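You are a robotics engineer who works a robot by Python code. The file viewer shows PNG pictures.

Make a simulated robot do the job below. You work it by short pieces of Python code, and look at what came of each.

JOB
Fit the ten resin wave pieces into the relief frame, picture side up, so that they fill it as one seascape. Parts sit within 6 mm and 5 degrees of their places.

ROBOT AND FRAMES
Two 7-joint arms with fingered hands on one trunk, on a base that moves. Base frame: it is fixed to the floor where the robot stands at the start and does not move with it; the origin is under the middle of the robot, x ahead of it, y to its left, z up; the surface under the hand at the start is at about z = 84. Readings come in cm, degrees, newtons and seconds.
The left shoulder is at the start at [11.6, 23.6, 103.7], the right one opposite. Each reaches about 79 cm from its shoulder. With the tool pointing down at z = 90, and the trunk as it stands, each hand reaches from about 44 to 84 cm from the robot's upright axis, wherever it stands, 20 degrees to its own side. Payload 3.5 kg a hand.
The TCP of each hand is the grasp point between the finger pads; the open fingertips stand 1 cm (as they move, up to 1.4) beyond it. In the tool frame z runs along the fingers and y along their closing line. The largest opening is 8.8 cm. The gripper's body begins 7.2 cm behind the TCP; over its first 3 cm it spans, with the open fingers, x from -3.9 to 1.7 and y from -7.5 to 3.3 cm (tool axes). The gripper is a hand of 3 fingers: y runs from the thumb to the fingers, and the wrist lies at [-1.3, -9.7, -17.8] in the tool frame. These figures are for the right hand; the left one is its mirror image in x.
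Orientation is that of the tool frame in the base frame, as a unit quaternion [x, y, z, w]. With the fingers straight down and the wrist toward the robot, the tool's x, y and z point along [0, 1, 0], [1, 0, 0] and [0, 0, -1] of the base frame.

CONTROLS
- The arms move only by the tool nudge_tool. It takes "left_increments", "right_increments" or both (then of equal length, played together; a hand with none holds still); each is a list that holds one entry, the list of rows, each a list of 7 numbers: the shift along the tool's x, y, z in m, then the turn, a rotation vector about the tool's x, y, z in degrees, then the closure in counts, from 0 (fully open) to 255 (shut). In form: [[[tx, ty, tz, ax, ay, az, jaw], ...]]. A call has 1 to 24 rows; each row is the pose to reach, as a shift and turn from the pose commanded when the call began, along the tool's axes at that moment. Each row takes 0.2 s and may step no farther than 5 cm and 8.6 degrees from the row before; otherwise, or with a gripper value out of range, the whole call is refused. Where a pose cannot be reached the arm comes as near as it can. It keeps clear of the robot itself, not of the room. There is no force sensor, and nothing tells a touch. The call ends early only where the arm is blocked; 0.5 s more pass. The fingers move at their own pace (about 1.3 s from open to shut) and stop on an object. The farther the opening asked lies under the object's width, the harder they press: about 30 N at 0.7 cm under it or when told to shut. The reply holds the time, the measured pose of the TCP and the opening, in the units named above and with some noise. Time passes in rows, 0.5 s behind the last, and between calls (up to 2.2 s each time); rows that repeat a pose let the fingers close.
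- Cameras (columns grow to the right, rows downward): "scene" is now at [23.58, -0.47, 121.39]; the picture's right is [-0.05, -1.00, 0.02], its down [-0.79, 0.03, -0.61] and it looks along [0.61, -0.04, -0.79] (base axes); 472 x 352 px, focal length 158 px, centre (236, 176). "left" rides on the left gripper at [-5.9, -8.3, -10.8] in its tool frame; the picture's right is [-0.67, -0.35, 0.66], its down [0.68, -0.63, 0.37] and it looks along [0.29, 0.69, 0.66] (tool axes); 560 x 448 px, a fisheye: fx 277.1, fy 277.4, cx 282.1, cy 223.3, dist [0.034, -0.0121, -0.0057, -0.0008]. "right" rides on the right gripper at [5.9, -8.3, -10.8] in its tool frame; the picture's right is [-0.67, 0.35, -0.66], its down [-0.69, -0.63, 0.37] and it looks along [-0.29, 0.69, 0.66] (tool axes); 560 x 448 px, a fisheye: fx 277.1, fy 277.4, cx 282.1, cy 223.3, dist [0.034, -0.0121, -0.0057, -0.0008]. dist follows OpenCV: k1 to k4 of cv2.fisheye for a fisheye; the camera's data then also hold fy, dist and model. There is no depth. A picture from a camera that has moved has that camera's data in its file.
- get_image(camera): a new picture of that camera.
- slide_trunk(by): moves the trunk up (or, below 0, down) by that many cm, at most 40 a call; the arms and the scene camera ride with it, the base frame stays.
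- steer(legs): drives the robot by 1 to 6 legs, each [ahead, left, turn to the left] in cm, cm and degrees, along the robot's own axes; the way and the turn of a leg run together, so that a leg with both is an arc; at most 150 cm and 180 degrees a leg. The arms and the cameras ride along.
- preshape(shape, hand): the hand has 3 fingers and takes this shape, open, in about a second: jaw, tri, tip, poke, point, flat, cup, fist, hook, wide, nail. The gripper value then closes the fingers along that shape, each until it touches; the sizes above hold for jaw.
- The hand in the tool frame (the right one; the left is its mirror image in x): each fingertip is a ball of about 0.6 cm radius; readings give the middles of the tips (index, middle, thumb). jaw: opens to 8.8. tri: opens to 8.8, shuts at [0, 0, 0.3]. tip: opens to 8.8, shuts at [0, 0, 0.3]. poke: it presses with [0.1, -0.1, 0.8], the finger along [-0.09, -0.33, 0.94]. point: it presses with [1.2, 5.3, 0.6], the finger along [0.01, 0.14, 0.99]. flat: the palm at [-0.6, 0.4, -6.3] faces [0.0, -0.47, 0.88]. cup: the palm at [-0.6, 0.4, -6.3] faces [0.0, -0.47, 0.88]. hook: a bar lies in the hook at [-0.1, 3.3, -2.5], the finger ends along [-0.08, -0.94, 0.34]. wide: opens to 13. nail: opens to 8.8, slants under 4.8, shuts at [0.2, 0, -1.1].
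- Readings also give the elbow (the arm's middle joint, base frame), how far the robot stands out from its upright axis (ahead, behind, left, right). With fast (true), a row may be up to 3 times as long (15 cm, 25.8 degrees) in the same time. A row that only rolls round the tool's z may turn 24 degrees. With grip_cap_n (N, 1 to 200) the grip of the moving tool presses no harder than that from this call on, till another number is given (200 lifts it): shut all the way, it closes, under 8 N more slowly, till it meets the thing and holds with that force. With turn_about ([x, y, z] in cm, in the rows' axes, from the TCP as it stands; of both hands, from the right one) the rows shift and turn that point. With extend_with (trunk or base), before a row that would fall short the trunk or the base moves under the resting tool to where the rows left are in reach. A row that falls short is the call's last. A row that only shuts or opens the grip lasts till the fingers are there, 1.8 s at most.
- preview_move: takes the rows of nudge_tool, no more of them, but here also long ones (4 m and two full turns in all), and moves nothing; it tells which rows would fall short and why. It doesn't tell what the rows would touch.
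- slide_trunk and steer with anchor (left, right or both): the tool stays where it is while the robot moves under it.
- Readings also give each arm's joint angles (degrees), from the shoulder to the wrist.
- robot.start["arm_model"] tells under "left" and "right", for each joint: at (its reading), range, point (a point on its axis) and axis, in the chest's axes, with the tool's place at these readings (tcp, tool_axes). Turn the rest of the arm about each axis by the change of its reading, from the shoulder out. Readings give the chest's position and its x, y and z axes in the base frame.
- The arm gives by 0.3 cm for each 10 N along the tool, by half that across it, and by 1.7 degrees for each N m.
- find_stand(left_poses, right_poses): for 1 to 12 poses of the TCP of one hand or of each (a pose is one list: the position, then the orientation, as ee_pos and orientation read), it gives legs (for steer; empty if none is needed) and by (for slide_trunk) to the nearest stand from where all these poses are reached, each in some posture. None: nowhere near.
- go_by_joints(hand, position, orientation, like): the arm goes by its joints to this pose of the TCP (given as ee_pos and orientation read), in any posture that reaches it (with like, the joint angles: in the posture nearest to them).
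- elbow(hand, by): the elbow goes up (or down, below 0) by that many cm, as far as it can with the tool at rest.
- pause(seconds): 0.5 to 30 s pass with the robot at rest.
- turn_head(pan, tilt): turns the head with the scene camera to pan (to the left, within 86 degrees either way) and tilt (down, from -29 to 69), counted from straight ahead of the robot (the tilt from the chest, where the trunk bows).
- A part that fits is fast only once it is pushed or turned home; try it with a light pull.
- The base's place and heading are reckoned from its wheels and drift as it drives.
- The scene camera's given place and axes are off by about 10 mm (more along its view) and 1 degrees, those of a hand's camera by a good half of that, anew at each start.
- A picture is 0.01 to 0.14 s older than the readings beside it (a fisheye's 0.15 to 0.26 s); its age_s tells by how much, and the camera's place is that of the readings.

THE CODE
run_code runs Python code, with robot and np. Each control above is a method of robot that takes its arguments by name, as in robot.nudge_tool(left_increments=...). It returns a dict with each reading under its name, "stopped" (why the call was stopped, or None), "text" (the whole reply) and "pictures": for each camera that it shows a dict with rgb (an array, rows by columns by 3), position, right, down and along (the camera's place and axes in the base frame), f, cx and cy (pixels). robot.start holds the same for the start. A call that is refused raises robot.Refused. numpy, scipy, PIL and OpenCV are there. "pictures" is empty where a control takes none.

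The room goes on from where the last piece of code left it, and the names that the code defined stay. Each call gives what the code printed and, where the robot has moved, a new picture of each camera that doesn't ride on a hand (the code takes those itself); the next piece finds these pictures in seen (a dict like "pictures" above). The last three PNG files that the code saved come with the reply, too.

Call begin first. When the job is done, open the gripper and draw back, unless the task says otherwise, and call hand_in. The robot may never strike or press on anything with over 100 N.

Request:
begin()

```text
The code runs in /workdir/runs/start0.
clock: 0.0
left_ee_pos: [47.61, 29.88, 104.23]
left_orientation: [0.707, 0.707, 0.0, -0.001]
left_opening: 8.78
left_shape: jaw
left_fingertips: [[-0.53, 4.95, 0.18], [0.91, 4.95, 0.32], [-0.02, -4.97, 0.06]]
left_joint angles: [76.8, 98.2, -24.1, 124.0, 123.4, -105.4, 84.6]
left_elbow: [20.51, 51.64, 111.34]
right_ee_pos: [47.33, -13.38, 109.47]
right_orientation: [0.707, 0.707, -0.001, -0.001]
right_opening: 8.76
right_shape: jaw
right_fingertips: [[0.47, 4.94, 0.15], [-0.82, 5.02, 0.27], [0.02, -4.95, 0.11]]
right_joint angles: [130.1, 73.2, -68.3, 119.0, -125.4, 114.1, -141.9]
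right_elbow: [30.26, -41.71, 120.29]
trunk travel left (down, up): [-12.5, 33.0]
robot x, y, heading: [0.1, 0.02, 0.2]
stands out: [53.9, 23.8, 58.2, 47.8]
chest position: [5.94, 0.11, 103.9]
chest axes: [[0.9585, -0.0002, -0.285], [0.0, 1.0, -0.0006], [0.285, 0.0006, 0.9585]]
head pan, tilt: [-3.1, 36.0]
at 0 s; pictures: scene
```

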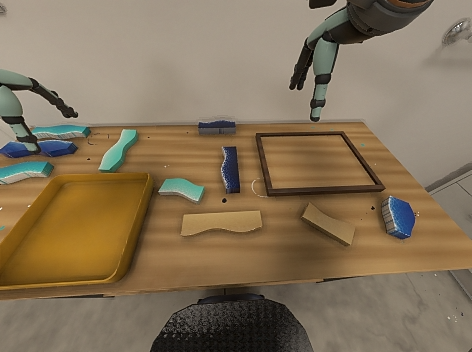

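```python
import numpy as np, cv2, json
from PIL import Image
print(robot.start.keys())
print(robot.start['arm_model'])
def show(cam, name=None, s=2):
    r = robot.get_image(camera=cam)
    p = r['pictures'][cam]
    im = Image.fromarray(p['rgb'])
    im = im.resize((im.width*s, im.height*s), Image.BICUBIC)
    im.save(name or f'{cam}.png')
    return p
ps = show('scene', s=3); pl = show('left'); pr = show('right')
for p in (ps,pl,pr):
    print({k:v for k,v in p.items() if k!='rgb'})
```

```text
dict_keys(['stopped', 'text', 'clock', 'left_ee_pos', 'left_orientation', 'left_opening', 'left_shape', 'left_fingertips', 'left_joint angles', 'left_elbow', 'right_ee_pos', 'right_orientation', 'right_opening', 'right_shape', 'right_fingertips', 'right_joint angles', 'right_elbow', 'trunk travel left (down, up)', 'robot x, y, heading', 'stands out', 'chest position', 'chest axes', 'head pan, tilt', 'pictures', 'arm_model'])
{'left': {'at': [76.76, 98.15, -24.06, 123.98, 123.4, -105.4, 84.61], 'range': [[-66.0, 170.0], [-23.0, 147.0], [-147.0, 147.0], [2.0, 144.0], [-164.0, 164.0], [-164.0, 164.0], [-172.0, 172.0]], 'point': [[3.58, 17.24, 0.05], [5.52, 23.53, 1.52], [6.89, 32.14, 3.86], [11.81, 51.4, 11.46], [16.91, 46.07, 17.6], [24.9, 30.92, 26.79], [29.34, 30.92, 23.53]], 'axis': [[0.0013, -0.9552, -0.2961], [0.2257, -0.2881, 0.9306], [-0.1518, -0.954, -0.2586], [0.7867, 0.0418, -0.6159], [-0.4114, 0.7794, -0.4726], [-0.9135, -0.0821, -0.3985], [-0.8058, -0.0008, 0.5922]], 'slides': [False, False, False, False, False, False, False], 'tcp': [39.29, 29.67, 12.54], 'tool_axes': [[-0.0008, 1.0, 0.0001], [0.9579, 0.0008, 0.2872], [0.2872, 0.0004, -0.9579]]}, 'right': {'at': [130.11, 73.24, -68.34, 119.0, -125.38, 114.14, -141.95], 'range': [[-66.0, 170.0], [-23.0, 147.0], [-147.0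, 147.0], [2.0, 144.0], [-164.0, 164.0], [-164.0, 164.0], [-172.0, 172.0]], 'point': [[3.59, -17.36, 0.03], [5.1, -23.13, 3.16], [8.94, -29.34, 8.49], [18.91, -41.71, 22.64], [21.38, -33.58, 27.08], [23.32, -14.77, 31.6], [27.75, -14.77, 28.34]], 'axis': [[-0.0009, -0.9555, 0.295], [0.647, -0.2255, -0.7284], [0.425, -0.6865, 0.59], [-0.835, -0.0456, 0.5483], [0.0997, 0.9675, 0.2323], [0.0865, 0.6823, -0.7259], [0.8057, 0.0008, -0.5923]], 'slides': [False, False, False, False, False, False, False], 'tcp': [37.7, -13.49, 17.35], 'tool_axes': [[-0.0005, 1.0, 0.0006], [0.9579, 0.0003, 0.287], [0.287, 0.0007, -0.9579]]}}
{'position': array([ 23.58,  -0.47, 121.39]), 'right': array([-0.0521, -0.9985,  0.0161]), 'down': array([-0.7936,  0.0316, -0.6077]), 'along': array([ 0.6063, -0.0444, -0.794 ]), 'f': 158.2, 'cx': 236.0, 'cy': 176.0, 'age_s': 0.024}
{'position': array([ 39.15,  23.99, 114.88]), 'right': array([-0.3501, -0.6704, -0.6542]), 'down': array([-0.6314,  0.6849, -0.3638]), 'along': array([ 0.6919,  0.2857, -0.6631]), 'f': 277.1, 'cx': 282.1, 'cy': 223.3, 'fy': 277.4, 'dist': array([ 0.034 , -0.0121, -0.0057, -0.0008]), 'model': 'fisheye', 'age_s': 0.243}
{'position': array([ 39.23,  -7.49, 120.19]), 'right': array([ 0.3486, -0.6699,  0.6555]), 'down': array([-0.6311, -0.6849, -0.3643]), 'along': array([ 0.693 , -0.2867, -0.6615]), 'f': 277.1, 'cx': 282.1, 'cy': 223.3, 'fy': 277.4, 'dist': array([ 0.034 , -0.0121, -0.0057, -0.0008]), 'model': 'fisheye', 'age_s': 0.234}
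at 0 s; pictures: scene.png, left.png, right.png
```

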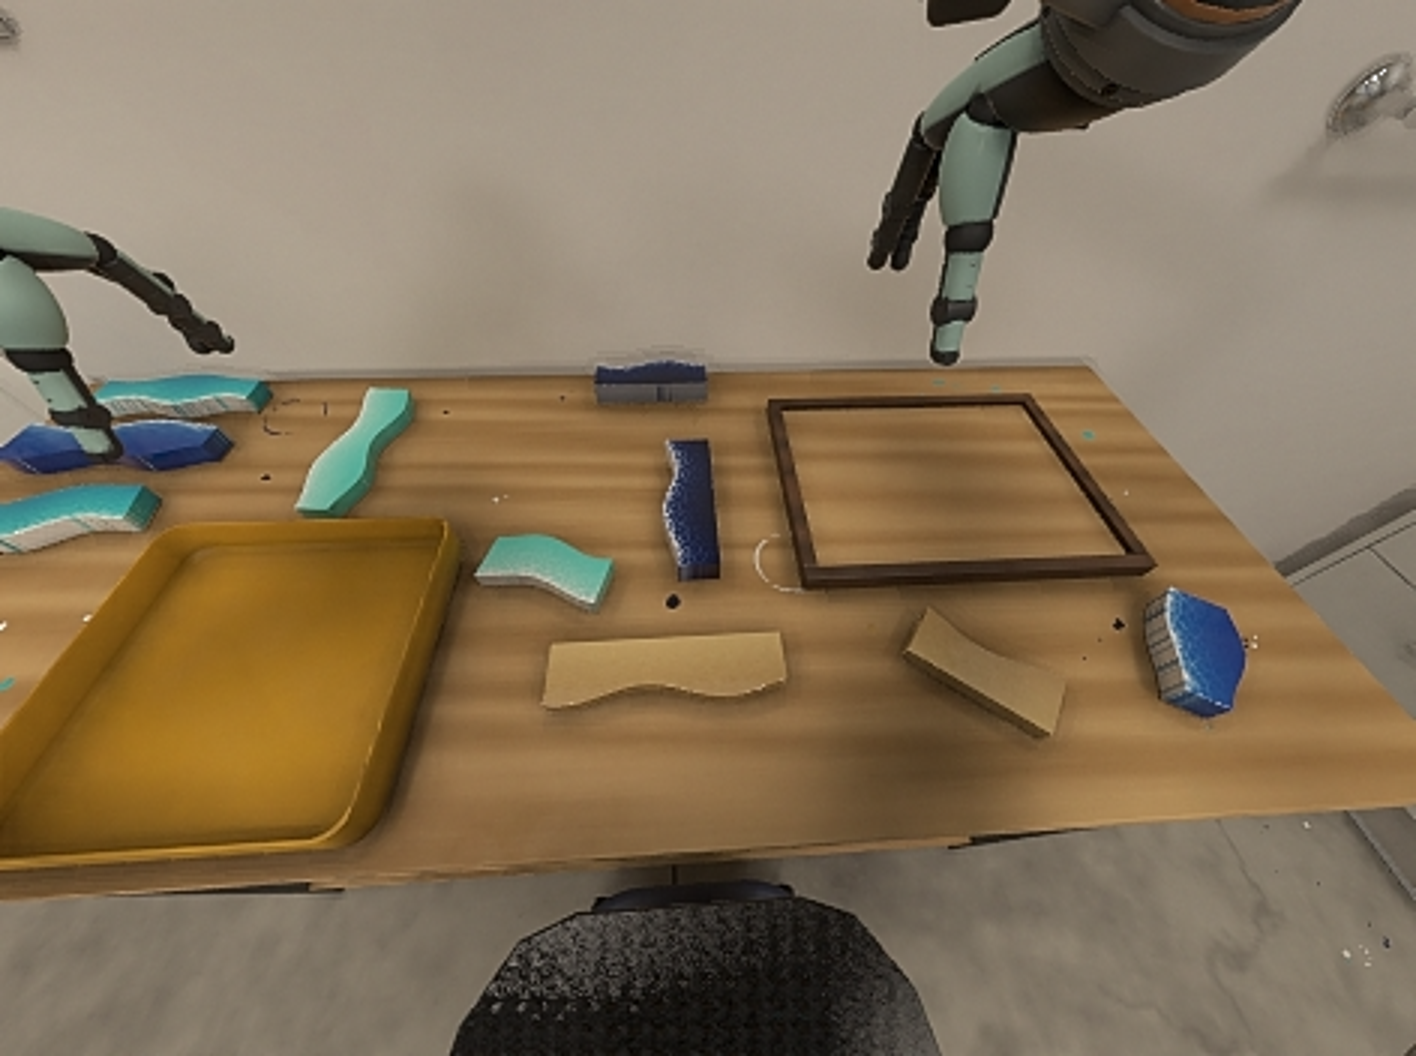

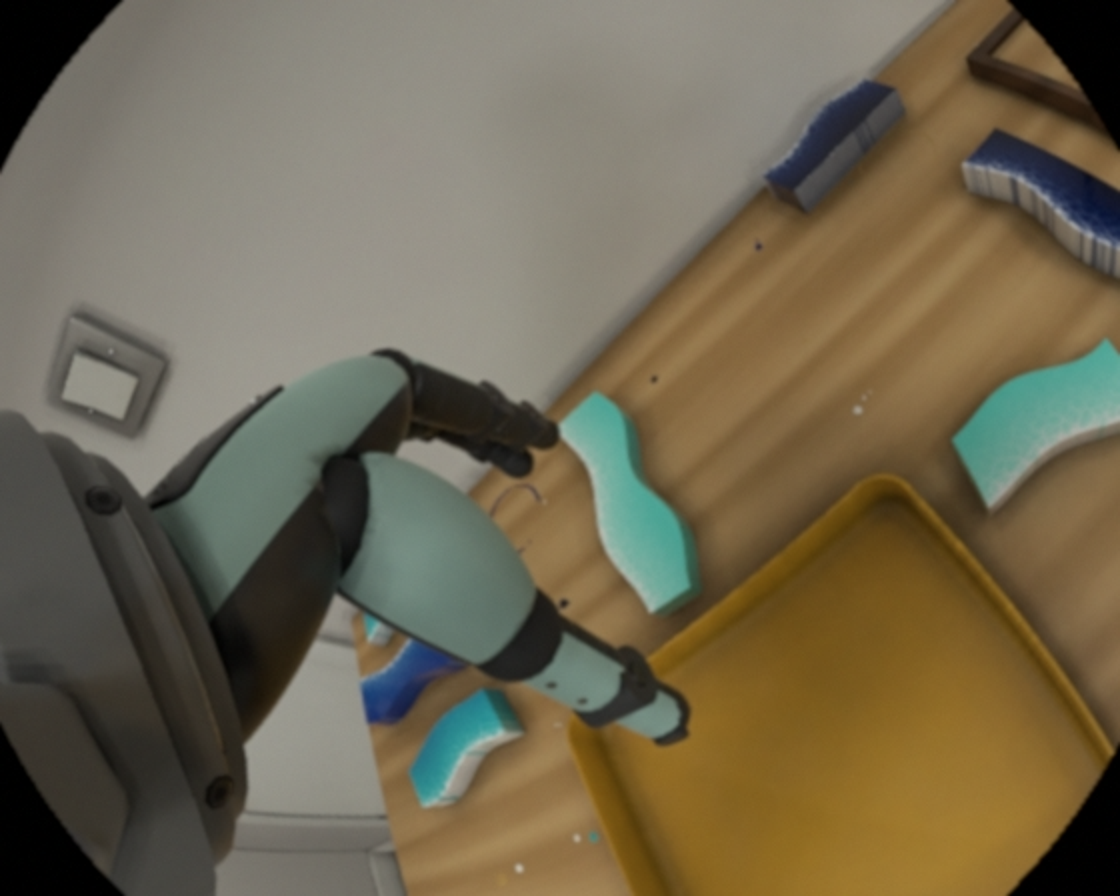

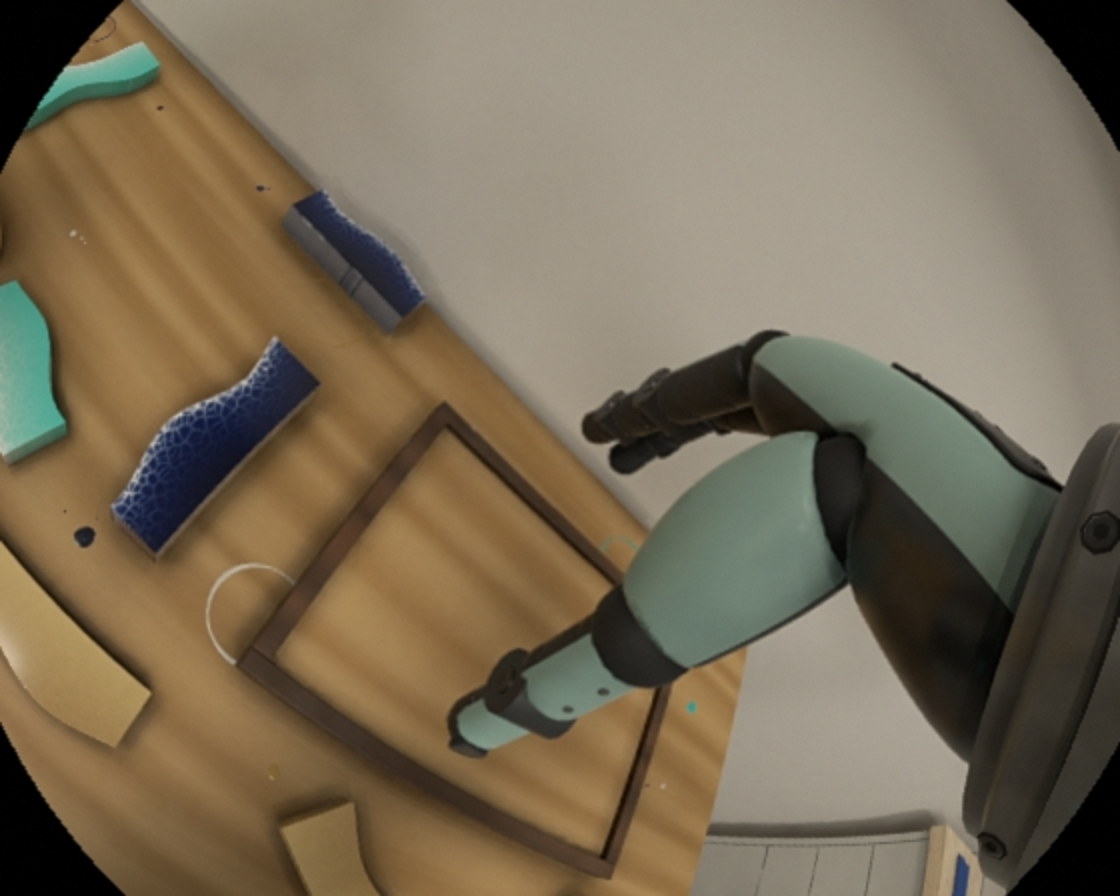

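```python
import time
from scipy.spatial.transform import Rotation as Rot
def project(p, P):
    P = np.asarray(P,float)
    d = P - np.asarray(p['position'])
    x = d@np.asarray(p['right']); y = d@np.asarray(p['down']); z = d@np.asarray(p['along'])
    if p.get('model')=='fisheye':
        r = np.sqrt(x*x+y*y)+1e-12
        th = np.arctan2(r,z); k=p['dist']
        thd = th*(1+k[0]*th**2+k[1]*th**4+k[2]*th**6+k[3]*th**8)
        u = p['f']*thd*x/r+p['cx']; v = p['fy']*thd*y/r+p['cy']
        bad = th>1.25
    else:
        u = p['f']*x/z+p['cx']; v = p['f']*y/z+p['cy']; bad = z<=0
    u = np.where(bad,-1e4,u); v=np.where(bad,-1e4,v)
    return np.stack([u,v],-1)
def ray(p, uv):
    uv=np.asarray(uv,float)
    if p.get('model')=='fisheye':
        a=(uv[...,0]-p['cx'])/p['f']; b=(uv[...,1]-p['cy'])/p['fy']
        thd=np.sqrt(a*a+b*b)+1e-12; th=thd.copy() if hasattr(thd,'copy') else thd; k=p['dist']
        for _ in range(20):
            f=th*(1+k[0]*th**2+k[1]*th**4+k[2]*th**6+k[3]*th**8)-thd
            df=1+3*k[0]*th**2+5*k[1]*th**4+7*k[2]*th**6+9*k[3]*th**8
            th=th-f/df
        x=np.sin(th)*a/thd; y=np.sin(th)*b/thd; z=np.cos(th)
    else:
        x=(uv[...,0]-p['cx'])/p['f']; y=(uv[...,1]-p['cy'])/p['f']; z=np.ones_like(x)
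    d=x[...,None]*np.asarray(p['right'])+y[...,None]*np.asarray(p['down'])+z[...,None]*np.asarray(p['along'])
    return d/np.linalg.norm(d,axis=-1,keepdims=True)
def backproj(p, uv, z):
    d=ray(p,uv); o=np.asarray(p['position'])
    t=(z-o[2])/d[...,2]
    return o+t[...,None]*d
def ortho(p, z, xr, yr, s=10, grid=True, step=5):
    # image: up = +x, left = +y
    xs = xr[1]-(np.arange(int((xr[1]-xr[0])*s))+0.5)/s
    ys = yr[1]-(np.arange(int((yr[1]-yr[0])*s))+0.5)/s
    X,Y=np.meshgrid(xs,ys,indexing='ij')
    uv=project(p,np.stack([X,Y,np.full_like(X,z)],-1)).astype(np.float32)
    im=cv2.remap(p['rgb'],uv[...,0],uv[...,1],cv2.INTER_CUBIC)
    if grid: im=drawgrid(im,xr,yr,s,step)
    return im
def drawgrid(im,xr,yr,s,step=5):
    im=im.copy(); ov=im.copy()
    for x in np.arange(np.ceil(xr[0]/step)*step,xr[1],step):
        r=int(round((xr[1]-x)*s)); cv2.line(ov,(0,r),(im.shape[1],r),(255,255,255),1)
    for y in np.arange(np.ceil(yr[0]/step)*step,yr[1],step):
        c=int(round((yr[1]-y)*s)); cv2.line(ov,(c,0),(c,im.shape[0]),(255,255,255),1)
    im=cv2.addWeighted(im,0.75,ov,0.25,0)
    for x in np.arange(np.ceil(xr[0]/step)*step,xr[1],step):
        r=int(round((xr[1]-x)*s)); cv2.putText(im,f'{x:g}',(2,r-2),0,0.4,(255,255,0),1)
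    for y in np.arange(np.ceil(yr[0]/step)*step,yr[1],step):
        c=int(round((yr[1]-y)*s)); cv2.putText(im,f'{y:g}',(c+2,12),0,0.4,(255,255,0),1)
    return im
def save(im,name,s=1):
    im=Image.fromarray(im)
    if s!=1: im=im.resize((int(im.width*s),int(im.height*s)),Image.BICUBIC)
    im.save(name)
r=robot.turn_head(pan=40,tilt=36)
print(r['text'])
ps2=show('scene','s2.png',3)
r=robot.turn_head(pan=-20,tilt=40)
ps3=robot.get_image(camera='scene')['pictures']['scene']
save(ortho(ps,84,(20,85),(-60,70),10),'o1.png')
save(ortho(ps2,84,(20,85),(-30,100),10),'o2.png')
```

```text
clock: 1.5
left_ee_pos: [47.61, 29.91, 104.21]
left_orientation: [0.707, 0.707, -0.001, -0.001]
left_opening: 8.78
left_shape: jaw
left_fingertips: [[-0.53, 4.95, 0.18], [0.91, 4.95, 0.32], [-0.02, -4.97, 0.06]]
left_joint angles: [76.7, 98.2, -24.0, 123.9, 123.4, -105.3, 84.5]
left_elbow: [20.51, 51.64, 111.34]
right_ee_pos: [47.34, -13.4, 109.44]
right_orientation: [0.707, 0.707, -0.002, -0.001]
right_opening: 8.76
right_shape: jaw
right_fingertips: [[0.47, 4.94, 0.15], [-0.82, 5.02, 0.27], [0.02, -4.95, 0.11]]
right_joint angles: [130.1, 73.3, -68.4, 119.0, -125.4, 114.1, -142.0]
right_elbow: [30.35, -41.85, 120.31]
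trunk travel left (down, up): [-12.5, 33.0]
robot x, y, heading: [0.1, 0.02, 0.2]
stands out: [53.9, 23.8, 58.2, 47.8]
chest position: [5.93, 0.12, 103.9]
chest axes: [[0.9585, -0.0002, -0.285], [0.0, 1.0, -0.0006], [0.285, 0.0006, 0.9585]]
head pan, tilt: [39.9, 36.0]
at 3 s; pictures: scene, s2.png, o1.png, o2.png
```

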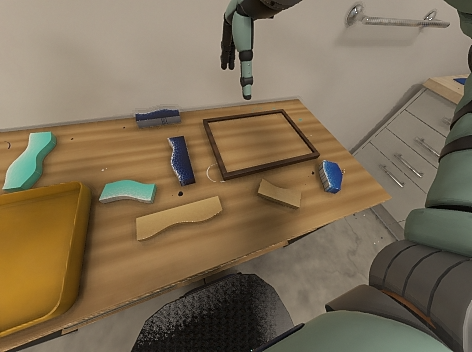

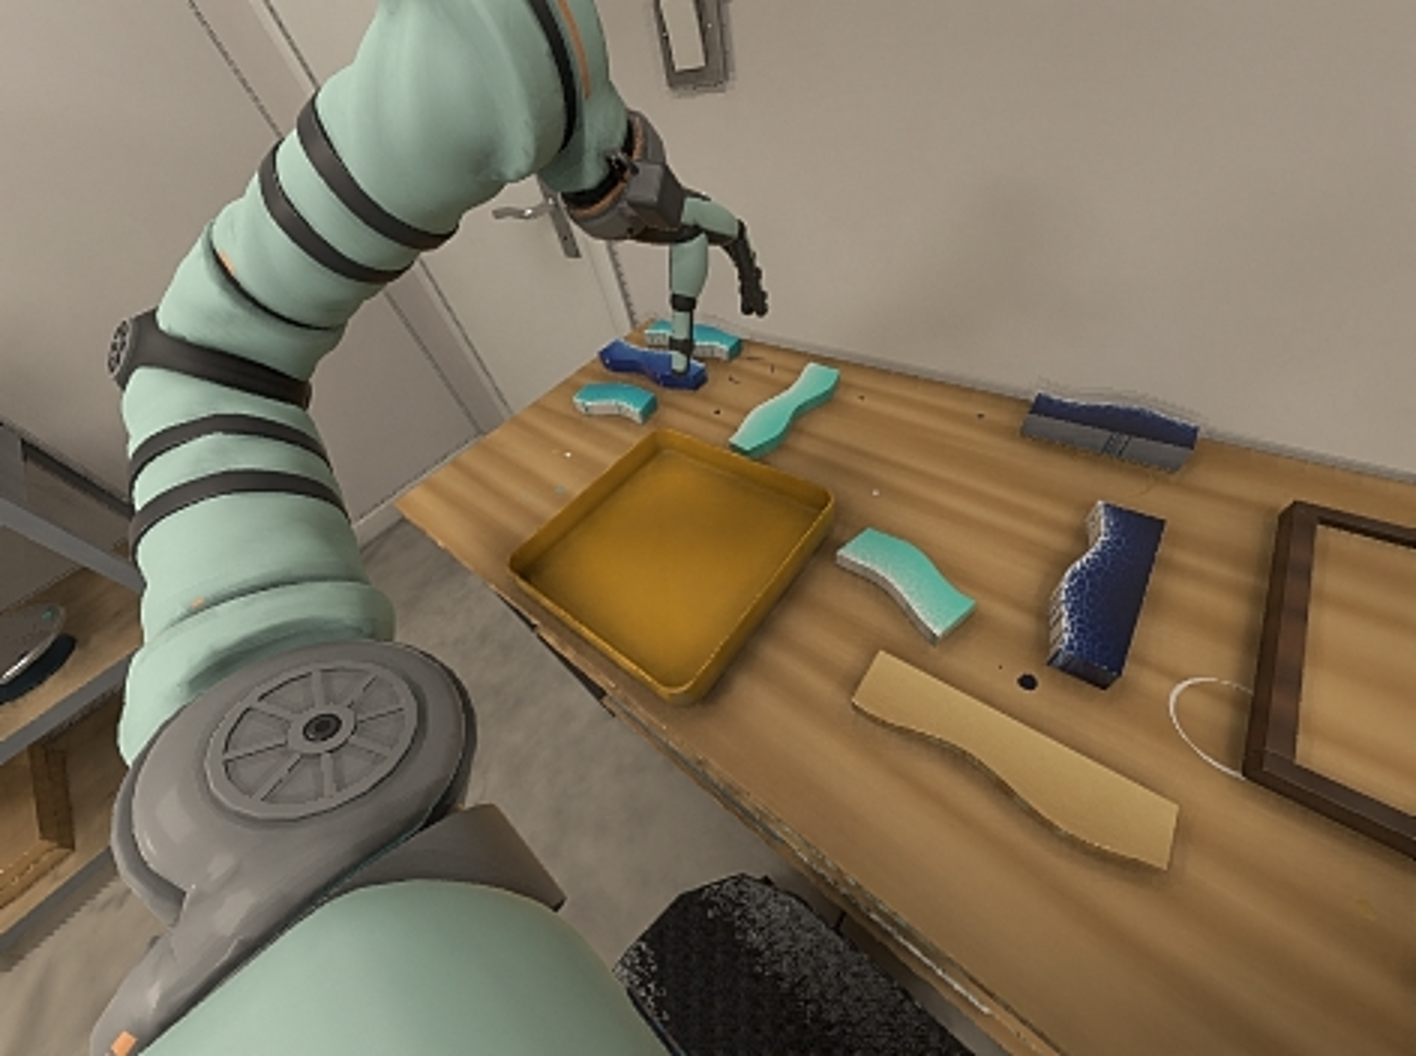

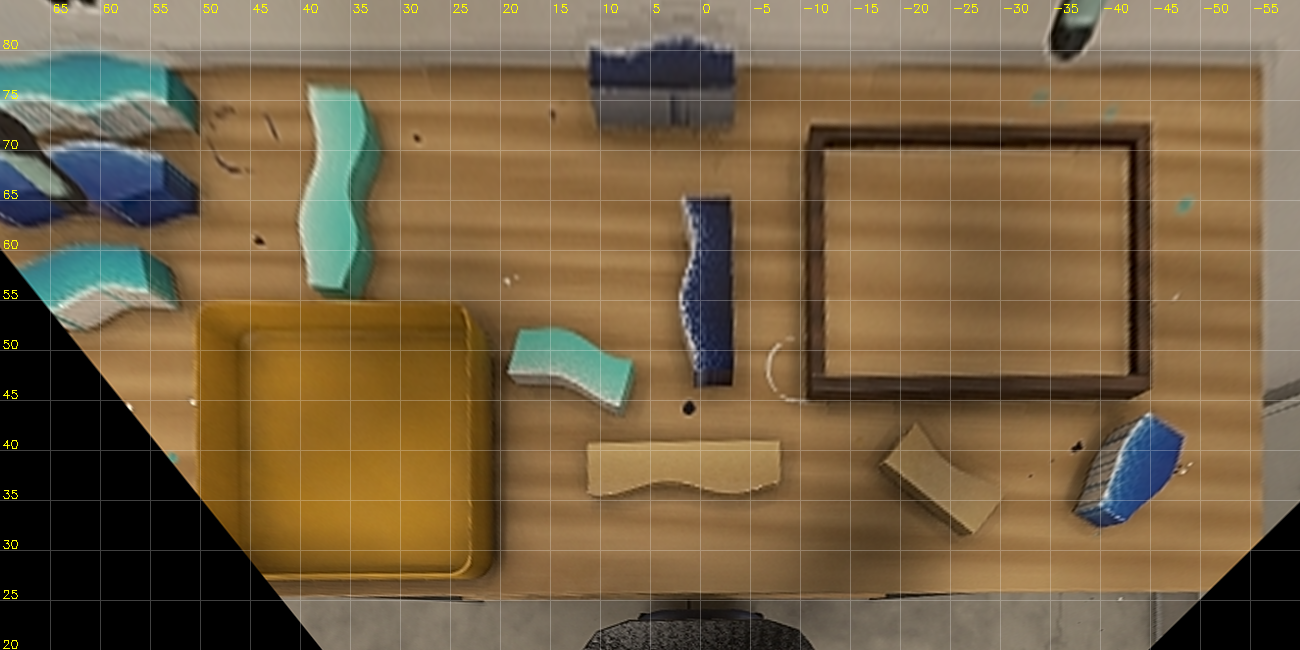

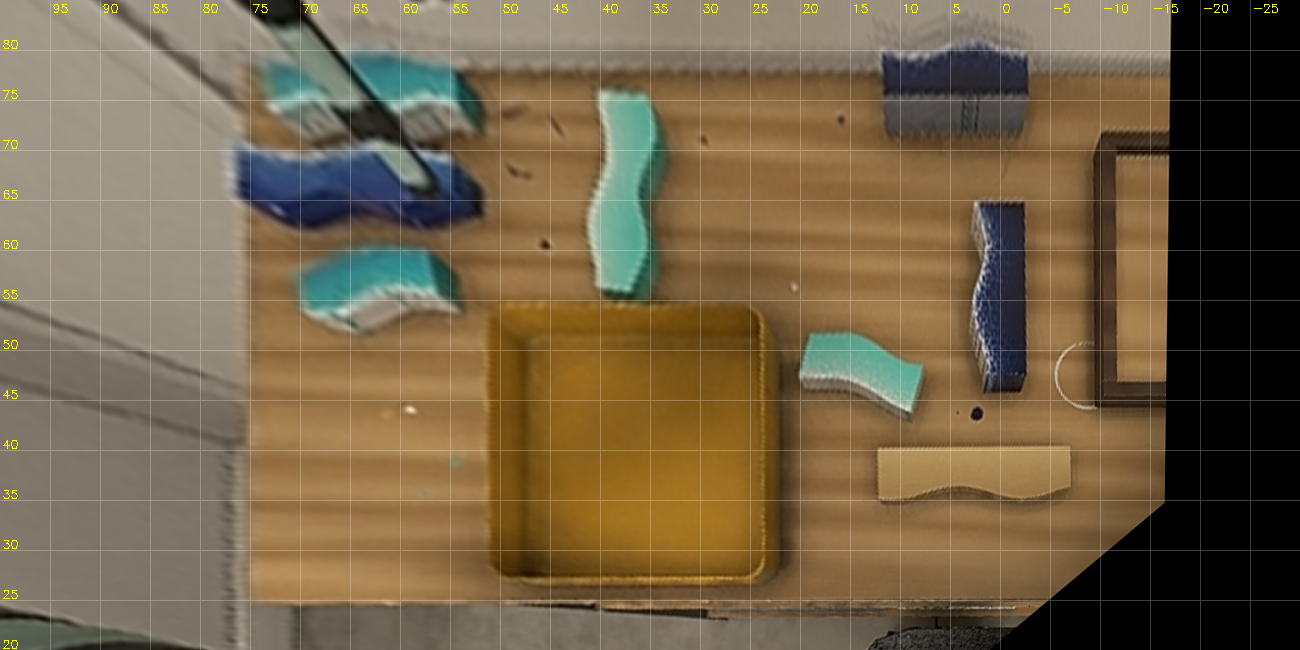

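```python
import pickle
ST={'last':r,'jaw':{'left':0,'right':0}}
def upd(r):
    ST['last']=r
    if r.get('stopped'): print('STOPPED:',r['stopped'])
    return r
def pose(hand,r=None):
    r=r or ST['last']
    return np.array(r[hand+'_ee_pos'],float), Rot.from_quat(r[hand+'_orientation'])
R0=Rot.from_matrix(np.array([[0,1,0],[1,0,0],[0,0,-1]]).T)
def Rdown(yaw=0,pitch=0,roll=0):
    # yaw about base z ; pitch about tool x ; roll about tool y
    return Rot.from_euler('z',yaw,degrees=True)*R0*Rot.from_euler('x',pitch,degrees=True)*Rot.from_euler('y',roll,degrees=True)
def mkrows(p0,Q0,p1,Q1,jaw,step=3.0,astep=6.0,n=None):
    t=Q0.inv().apply(np.asarray(p1,float)-p0); rv=(Q0.inv()*Q1).as_rotvec(degrees=True)
    if n is None: n=max(1,int(np.ceil(np.linalg.norm(t)/step)),int(np.ceil(np.linalg.norm(rv)/astep)))
    return [list(t*k/n/100)+list(rv*k/n)+[int(jaw)] for k in range(1,n+1)]
def preview(hand,pos,Q):
    p0,Q0=pose(hand)
    rows=mkrows(p0,Q0,pos,Q,ST['jaw'][hand],step=5,astep=8.5)
    if len(rows)>24: rows=mkrows(p0,Q0,pos,Q,ST['jaw'][hand],n=24)
    return robot.preview_move(**{hand+'_increments':[rows]})
r=upd(robot.pause(seconds=0.5))
q=preview('right',[50,-30,100],Rdown(0,20))
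print(q.keys()); print(q['text'])
print(preview('right',[74,4,86],Rdown(0,0))['text'])
print(preview('right',[68,-38,86],Rdown(0,0))['text'])
print(preview('left',[73,62,86],Rdown(0,0))['text'])
print(preview('left',[58,-30,86],Rdown(0,0))['text'])
print(Rdown(0,20).as_matrix())
```

```text
dict_keys(['stopped', 'text', 'every row is in reach', 'right fingertips at the last pose, as now bent (base frame)', 'pictures'])
every row is in reach
right fingertips at the last pose, as now bent (base frame): [[54.5, -29.5, 98.3], [54.6, -30.9, 98.2], [45.2, -30.0, 101.7]]
every row is in reach
right fingertips at the last pose, as now bent (base frame): [[78.9, 4.5, 86.1], [79.0, 3.1, 86.0], [69.0, 4.0, 86.2]]
every row is in reach
right fingertips at the last pose, as now bent (base frame): [[72.9, -37.5, 86.0], [73.0, -38.9, 85.9], [63.0, -38.0, 86.1]]
left hand would fall short: row 8, 9 (row 8: the arm is stretched; short by 1.8 cm and 0.0 degrees; no clear posture reaches the last pose from here; it does with the base 20.0 cm ahead and 0.0 to the left; with extend_with the robot looks for a place from which the rows are in reach)
left fingertips at the last pose, as now bent (base frame): [[77.7, 61.3, 86.1], [77.8, 62.7, 86.0], [67.8, 61.8, 86.2]]
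left hand would fall short: row 9, 10, 11, 12, 13 (row 9: the arm would meet the other arm; short by 2.0 cm and 0.0 degrees; no clear posture reaches the last pose from here; it does with the base 7.1 cm ahead and -7.1 to the left; with extend_with the robot looks for a place from which the rows are in reach)
left fingertips at the last pose, as now bent (base frame): [[62.8, -30.7, 86.1], [62.9, -29.3, 86.0], [52.9, -30.2, 86.2]]
[[ 0.          0.93969262 -0.34202014]
 [ 1.          0.          0.        ]
 [ 0.         -0.34202014 -0.93969262]]
at 4 s; pictures: scene
```

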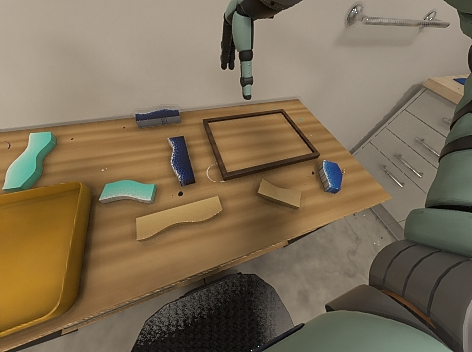

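```python
def move(hand,pos,Q=None,jaw=None,step=3.0,astep=6.0,check=True,hold=0,**kw):
    p0,Q0=pose(hand)
    if Q is None: Q=Q0
    if jaw is None: jaw=ST['jaw'][hand]
    pos=np.asarray(pos,float)
    n=max(1,int(np.ceil(np.linalg.norm(pos-p0)/step)),int(np.ceil(np.degrees((Q0.inv()*Q).magnitude())/astep)))
    if n+hold>24:
        k=int(np.ceil((n+hold)/22))
        for i in range(1,k):
            pi=p0+(pos-p0)*i/k; Qi=Q0*Rot.from_rotvec((Q0.inv()*Q).as_rotvec()*i/k)
            r=move(hand,pi,Qi,jaw,step,astep,check,0,**kw)
            if r is None or r.get('stopped'): return r
        return move(hand,pos,Q,jaw,step,astep,check,hold,**kw)
    rows=mkrows(p0,Q0,pos,Q,jaw,n=n); rows+= [rows[-1]]*hold
    if check:
        q=robot.preview_move(**{hand+'_increments':[rows]})
        if 'every row is in reach' not in q['text']:
            print('NOT MOVED:',q['text']); return None
    ST['jaw'][hand]=jaw
    r=upd(robot.nudge_tool(**{hand+'_increments':[rows]},**kw))
    p1,Q1=pose(hand)
    e=np.linalg.norm(p1-pos); ea=np.degrees((Q1.inv()*Q).magnitude())
    if e>0.3 or ea>1.0: print('move err',np.round(p1-pos,2),round(ea,2))
    return r
SH=[]
def snap(cam,wait=0.5,tag=''):
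    if wait: upd(robot.pause(seconds=wait))
    r=robot.get_image(camera=cam)
    p=dict(r['pictures'][cam]); p['cam']=cam; p['tag']=tag
    rr = r if 'right_ee_pos' in r else ST['last']
    if 'right_ee_pos' in r: ST['last']=r
    p['read']={k:v for k,v in rr.items() if k not in('pictures','text')}
    p['id']=len(SH); SH.append(p)
    return p
def montage(ims,cols,name,s=1):
    h=max(i.shape[0] for i in ims); w=max(i.shape[1] for i in ims)
    rows=int(np.ceil(len(ims)/cols)); M=np.zeros((rows*h,cols*w,3),np.uint8)
    for k,i in enumerate(ims): M[(k//cols)*h:(k//cols)*h+i.shape[0],(k%cols)*w:(k%cols)*w+i.shape[1]]=i
    save(M,name,s)
r=move('right',[48,-38,103],Rdown(0,20))
p=snap('right'); print(p.keys(), p['read'].keys())
print(ST['last']['text'])
save(p['rgb'],'a.png',2)
save(ortho(p,84,(25,85),(-60,10),14),'o1.png')
```

```text
NOT MOVED: right hand would fall short: row 8, 9 (row 8: joint 1, 7 at its end (1 is at the shoulder); short by 1.8 cm and 2.0 degrees; another posture of the arm reaches the last pose; with extend_with the robot looks for a place from which the rows are in reach)
right fingertips at the last pose, as now bent (base frame): [[52.5, -37.5, 101.3], [52.6, -38.9, 101.1], [43.2, -38.0, 104.7]]
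dict_keys(['position', 'right', 'down', 'along', 'f', 'cx', 'cy', 'fy', 'dist', 'model', 'age_s', 'rgb', 'cam', 'tag', 'read', 'id']) dict_keys(['stopped', 'clock', 'left_ee_pos', 'left_orientation', 'left_opening', 'left_shape', 'left_fingertips', 'left_joint angles', 'left_elbow', 'right_ee_pos', 'right_orientation', 'right_opening', 'right_shape', 'right_fingertips', 'right_joint angles', 'right_elbow', 'trunk travel left (down, up)', 'robot x, y, heading', 'stands out', 'chest position', 'chest axes', 'head pan, tilt'])
clock: 4.2
left_ee_pos: [47.62, 29.91, 104.21]
left_orientation: [0.707, 0.707, -0.001, -0.001]
left_opening: 8.78
left_shape: jaw
left_fingertips: [[-0.53, 4.95, 0.18], [0.91, 4.95, 0.32], [-0.02, -4.97, 0.06]]
left_joint angles: [76.7, 98.2, -24.0, 123.9, 123.4, -105.3, 84.5]
left_elbow: [20.51, 51.64, 111.34]
right_ee_pos: [47.35, -13.41, 109.44]
right_orientation: [0.707, 0.707, -0.001, 0.0]
right_opening: 8.76
right_shape: jaw
right_fingertips: [[0.47, 4.94, 0.15], [-0.82, 5.02, 0.27], [0.02, -4.95, 0.11]]
right_joint angles: [130.1, 73.3, -68.4, 119.0, -125.4, 114.1, -142.0]
right_elbow: [30.35, -41.85, 120.31]
trunk travel left (down, up): [-12.5, 33.0]
robot x, y, heading: [0.1, 0.02, 0.2]
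stands out: [53.9, 23.8, 58.2, 47.8]
chest position: [5.94, 0.11, 103.9]
chest axes: [[0.9585, -0.0002, -0.285], [0.0, 1.0, -0.0006], [0.285, 0.0005, 0.9585]]
head pan, tilt: [-20.0, 40.1]
at 4 s; pictures: scene, a.png, o1.png
```

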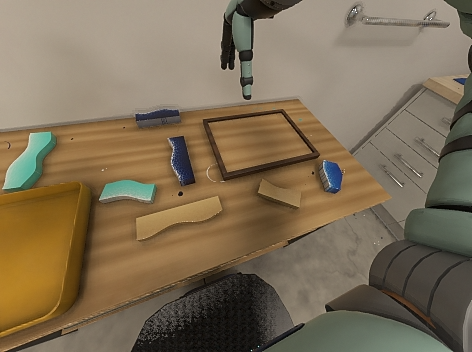

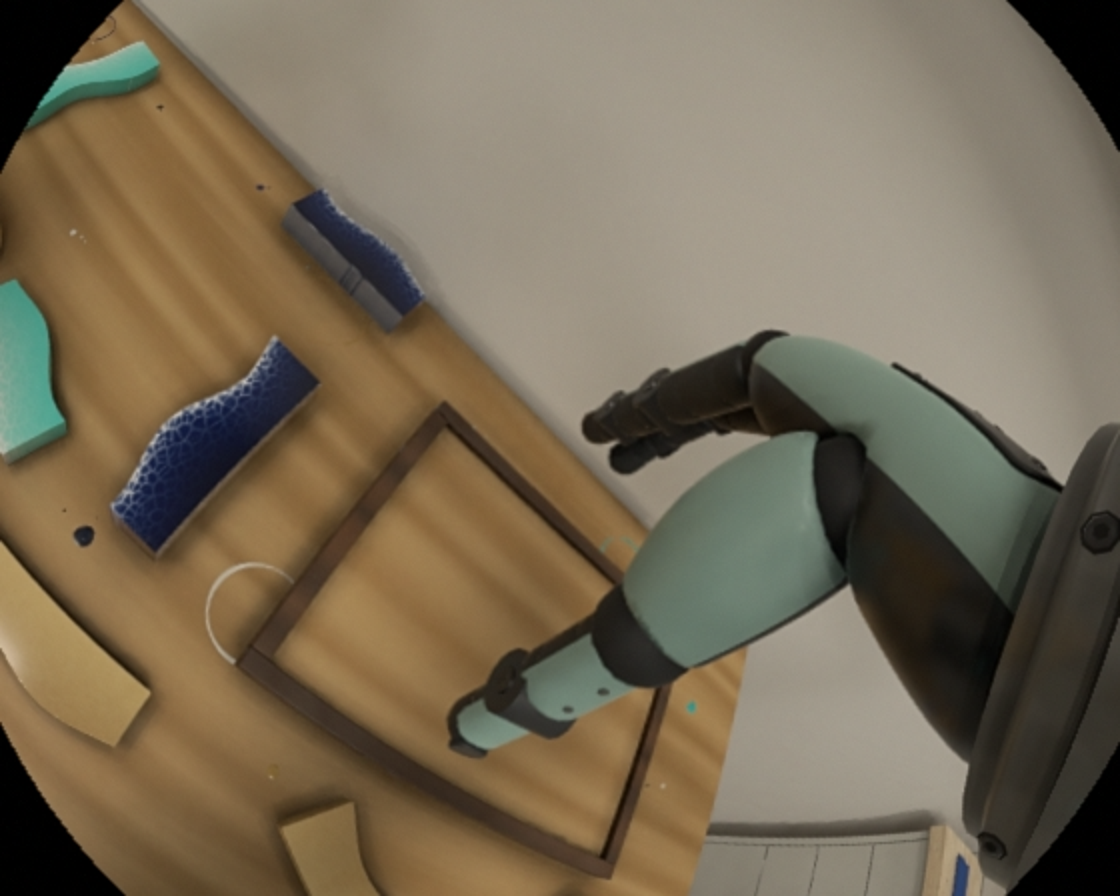

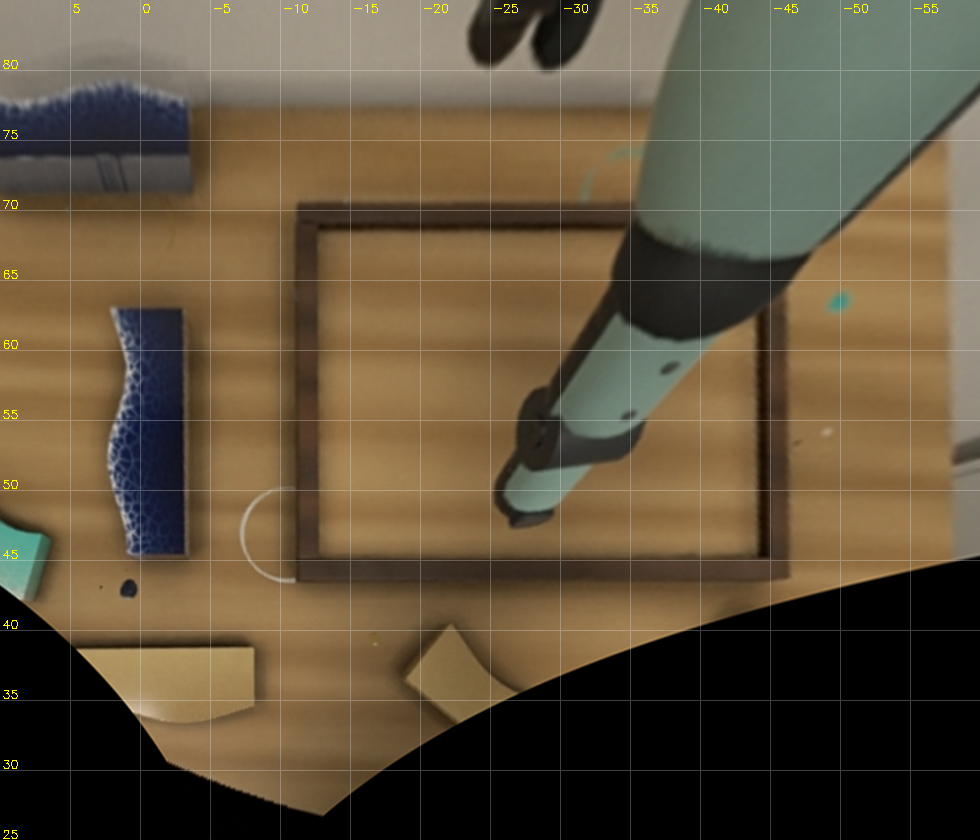

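```python
from scipy.optimize import least_squares
AM=robot.start['arm_model']
def chest(r=None):
    r=r or ST['last']
    return np.array(r['chest position']), np.array(r['chest axes']).T
def fk(hand,q,r=None,pts=False):
    m=AM[hand]; R=np.eye(3); t=np.zeros(3); J=[]
    for i in range(7):
        a=np.array(m['axis'][i]); a=a/np.linalg.norm(a); c=np.array(m['point'][i])
        J.append(R@c+t)
        Ri=Rot.from_rotvec(a*np.radians(q[i]-m['at'][i])).as_matrix()
        t=R@(c-Ri@c)+t; R=R@Ri
    p=R@np.array(m['tcp'])+t; A=R@np.array(m['tool_axes']).T
    c,C=chest(r)
    out=(c+C@p, Rot.from_matrix(C@A))
    if pts: return out+(np.array([c+C@j for j in J]),)
    return out
for h in ('left','right'):
    p,Q=fk(h,ST['last'][h+'_joint angles']); print(p,Q.as_quat(),pose(h)[0])
def ik(hand,pos,Q,q0,w=0.002,r=None):
    rg=np.array(AM[hand]['range'],float); mid=rg.mean(1); half=(rg[:,1]-rg[:,0])/2
    def f(q):
        p,A=fk(hand,q,r)
        return np.r_[p-pos,(Q.inv()*A).as_rotvec()*20, 0.1*((q-mid)/half)**3]
    s=least_squares(f,np.clip(q0,rg[:,0]+1,rg[:,1]-1),bounds=(rg[:,0],rg[:,1]),max_nfev=60)
    return s.x,np.linalg.norm(s.fun[:6])
def iks(hand,pos,Q,n=12,seed=0):
    rg=np.array(AM[hand]['range'],float); rng=np.random.default_rng(seed); out=[]
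    for k in range(n):
        q,e=ik(hand,np.array(pos,float),Q,rng.uniform(rg[:,0],rg[:,1]))
        if e<0.3 and not any(np.abs(q-o).max()<15 for o in out): out.append(q)
    return out
for pos,Q in (([58,-28,86],Rdown()),([48,-38,103],Rdown(0,20)),([38,-24,86],Rdown(-40))):
    print(pos)
    for q in iks('right',pos,Q):
        print(np.round(q), np.round(fk('right',q,pts=True)[2][3]))
```

```text
[ 47.19263399  29.80518041 104.73423066] [7.06771333e-01 7.07440452e-01 5.05434478e-04 1.42654594e-03] [ 47.62  29.91 104.21]
[ 47.04999737 -13.42678949 109.77584875] [7.07115821e-01 7.07096792e-01 6.04894673e-04 9.87965527e-04] [ 47.35 -13.41 109.44]
[58, -28, 86]
[131. -16. 127. 113. -35. -78. -58.] [ 35.  -4. 110.]
[ -43.  141.   46.  105. -115.   41. -122.] [ 27. -43. 118.]
[ 102.   85.  -91.  114. -133.   62. -132.] [ 28. -48. 111.]
[ 119.   84. -112.  114. -130.   54. -125.] [ 28. -47. 115.]
[  48.   47.   -5.  112.   80. -120.   72.] [ 29. -42.  87.]
[ 69.  79. -48. 113.  83. -81.  78.] [ 28. -49. 103.]
[48, -38, 103]
[149.   7. 115. 103. -80. -96. -45.] [ 34. -13. 124.]
[ 134.    2.   98.  103.  -56. -120.  -37.] [ 38. -12. 117.]
[  8. 138.   8.  96. -69.  78. 172.] [ 17. -44. 125.]
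[  83.   97.  -38.  102. -122.  120.  169.] [ 21. -51. 112.]
[-18. 122.  49.  95. 143. -98.  54.] [ 18. -49. 118.]
[38, -24, 86]
at 4 s; pictures: none, as the robot has not moved
```

```python
pos=[52,-30,105]; Q=Rdown(0,0)
q,e=ik('right',np.array(pos,float),Q,np.array([69,79,-48,113,83,-81,78.])); print(np.round(q),e)
try:
    r=upd(robot.go_by_joints(hand='right',position=pos,orientation=list(Q.as_quat()),like=list(q)))
    print(r['text'])
except robot.Refused as e: print('refused',e)
p=snap('right')
save(p['rgb'],'a.png',2)
```

```text
[103.  96. -56. 115. 118. -97.  77.] 0.00015218541928895378
clock: 8.9
left_ee_pos: [47.61, 29.85, 104.23]
left_orientation: [0.707, 0.707, 0.0, -0.001]
left_opening: 8.78
left_shape: jaw
left_fingertips: [[-0.53, 4.95, 0.18], [0.91, 4.95, 0.32], [-0.02, -4.97, 0.06]]
left_joint angles: [77.8, 98.4, -23.9, 123.7, 124.5, -106.3, 84.8]
left_elbow: [20.69, 51.37, 111.28]
right_ee_pos: [52.04, -30.09, 105.04]
right_orientation: [0.707, 0.707, 0.001, 0.001]
right_opening: 8.77
right_shape: jaw
right_fingertips: [[0.47, 4.94, 0.15], [-0.82, 5.02, 0.27], [0.02, -4.95, 0.11]]
right_joint angles: [106.5, 97.2, -58.7, 115.8, 119.0, -96.9, 76.8]
right_elbow: [22.28, -50.17, 113.57]
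trunk travel left (down, up): [-12.5, 33.0]
robot x, y, heading: [0.1, 0.02, 0.2]
stands out: [58.4, 23.8, 58.1, 57.1]
chest position: [6.08, -0.03, 103.42]
chest axes: [[0.9566, 0.0, -0.2914], [0.0, 1.0, 0.0], [0.2914, 0.0, 0.9566]]
head pan, tilt: [-20.0, 40.1]
at 9 s; pictures: scene, a.png
```

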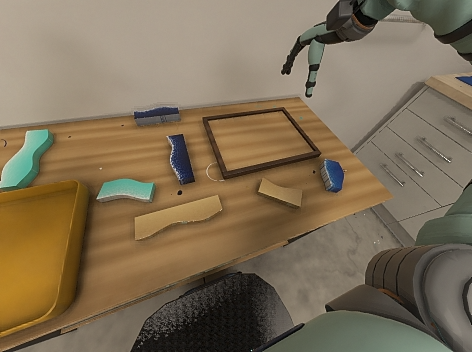

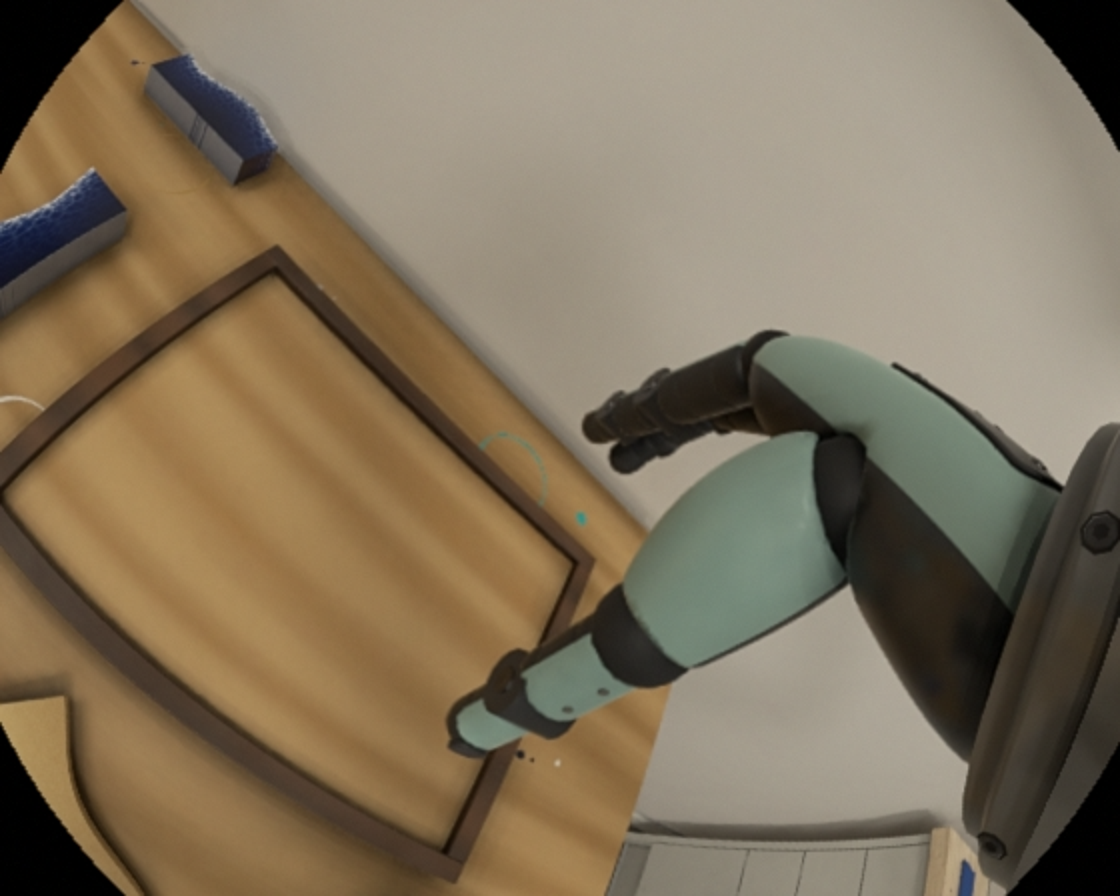

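```python
views=[([48,-38,103],(0,20)),([42,-44,98],(0,20)),([40,-34,96],(-20,20)),([44,-30,96],(30,15)),([46,-18,96],(40,10)),([44,-10,97],(0,20)),([55,-8,96],(0,15)),([62,-4,95],(0,10)),([58,4,98],(30,10)),([44,4,97],(10,20))]
ims=[]
for pos,a in views:
    r=move('right',pos,Rdown(*a))
    if r is None: continue
    p=snap('right'); ims.append(p['rgb']); print(p['id'],pos,a,p['read']['right_joint angles'])
montage(ims[:6],3,'m1.png'); 
if len(ims)>6: montage(ims[6:],3,'m2.png')
```

```text
2 [48, -38, 103] (0, 20) [105.3, 101.3, -62.6, 102.9, 141.5, -114.5, 67.2]
move err [-0.14  0.16 -0.3 ] 0.22
3 [42, -44, 98] (0, 20) [95.6, 119.5, -68.3, 113.7, 135.0, -94.0, 48.0]
4 [40, -34, 96] (-20, 20) [92.9, 114.0, -59.2, 131.5, 131.1, -100.0, 94.2]
move err [0.35 0.01 0.03] 0.21
5 [44, -30, 96] (30, 15) [90.4, 104.5, -56.8, 124.2, 130.9, -85.9, 40.8]
6 [46, -18, 96] (40, 10) [96.1, 84.1, -55.9, 126.5, 122.1, -87.5, 54.4]
7 [44, -10, 97] (0, 20) [120.3, 65.8, -75.7, 122.7, 130.0, -105.0, 116.8]
8 [55, -8, 96] (0, 15) [115.2, 55.8, -75.6, 101.3, 118.9, -103.4, 104.1]
9 [62, -4, 95] (0, 10) [113.3, 43.2, -74.9, 82.9, 108.2, -99.2, 96.1]
10 [58, 4, 98] (30, 10) [114.3, 35.8, -66.8, 81.4, 111.5, -97.0, 71.5]
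11 [44, 4, 97] (10, 20) [126.5, 40.1, -78.2, 105.0, 128.3, -101.4, 114.4]
at 30 s; pictures: scene, m1.png, m2.png
```

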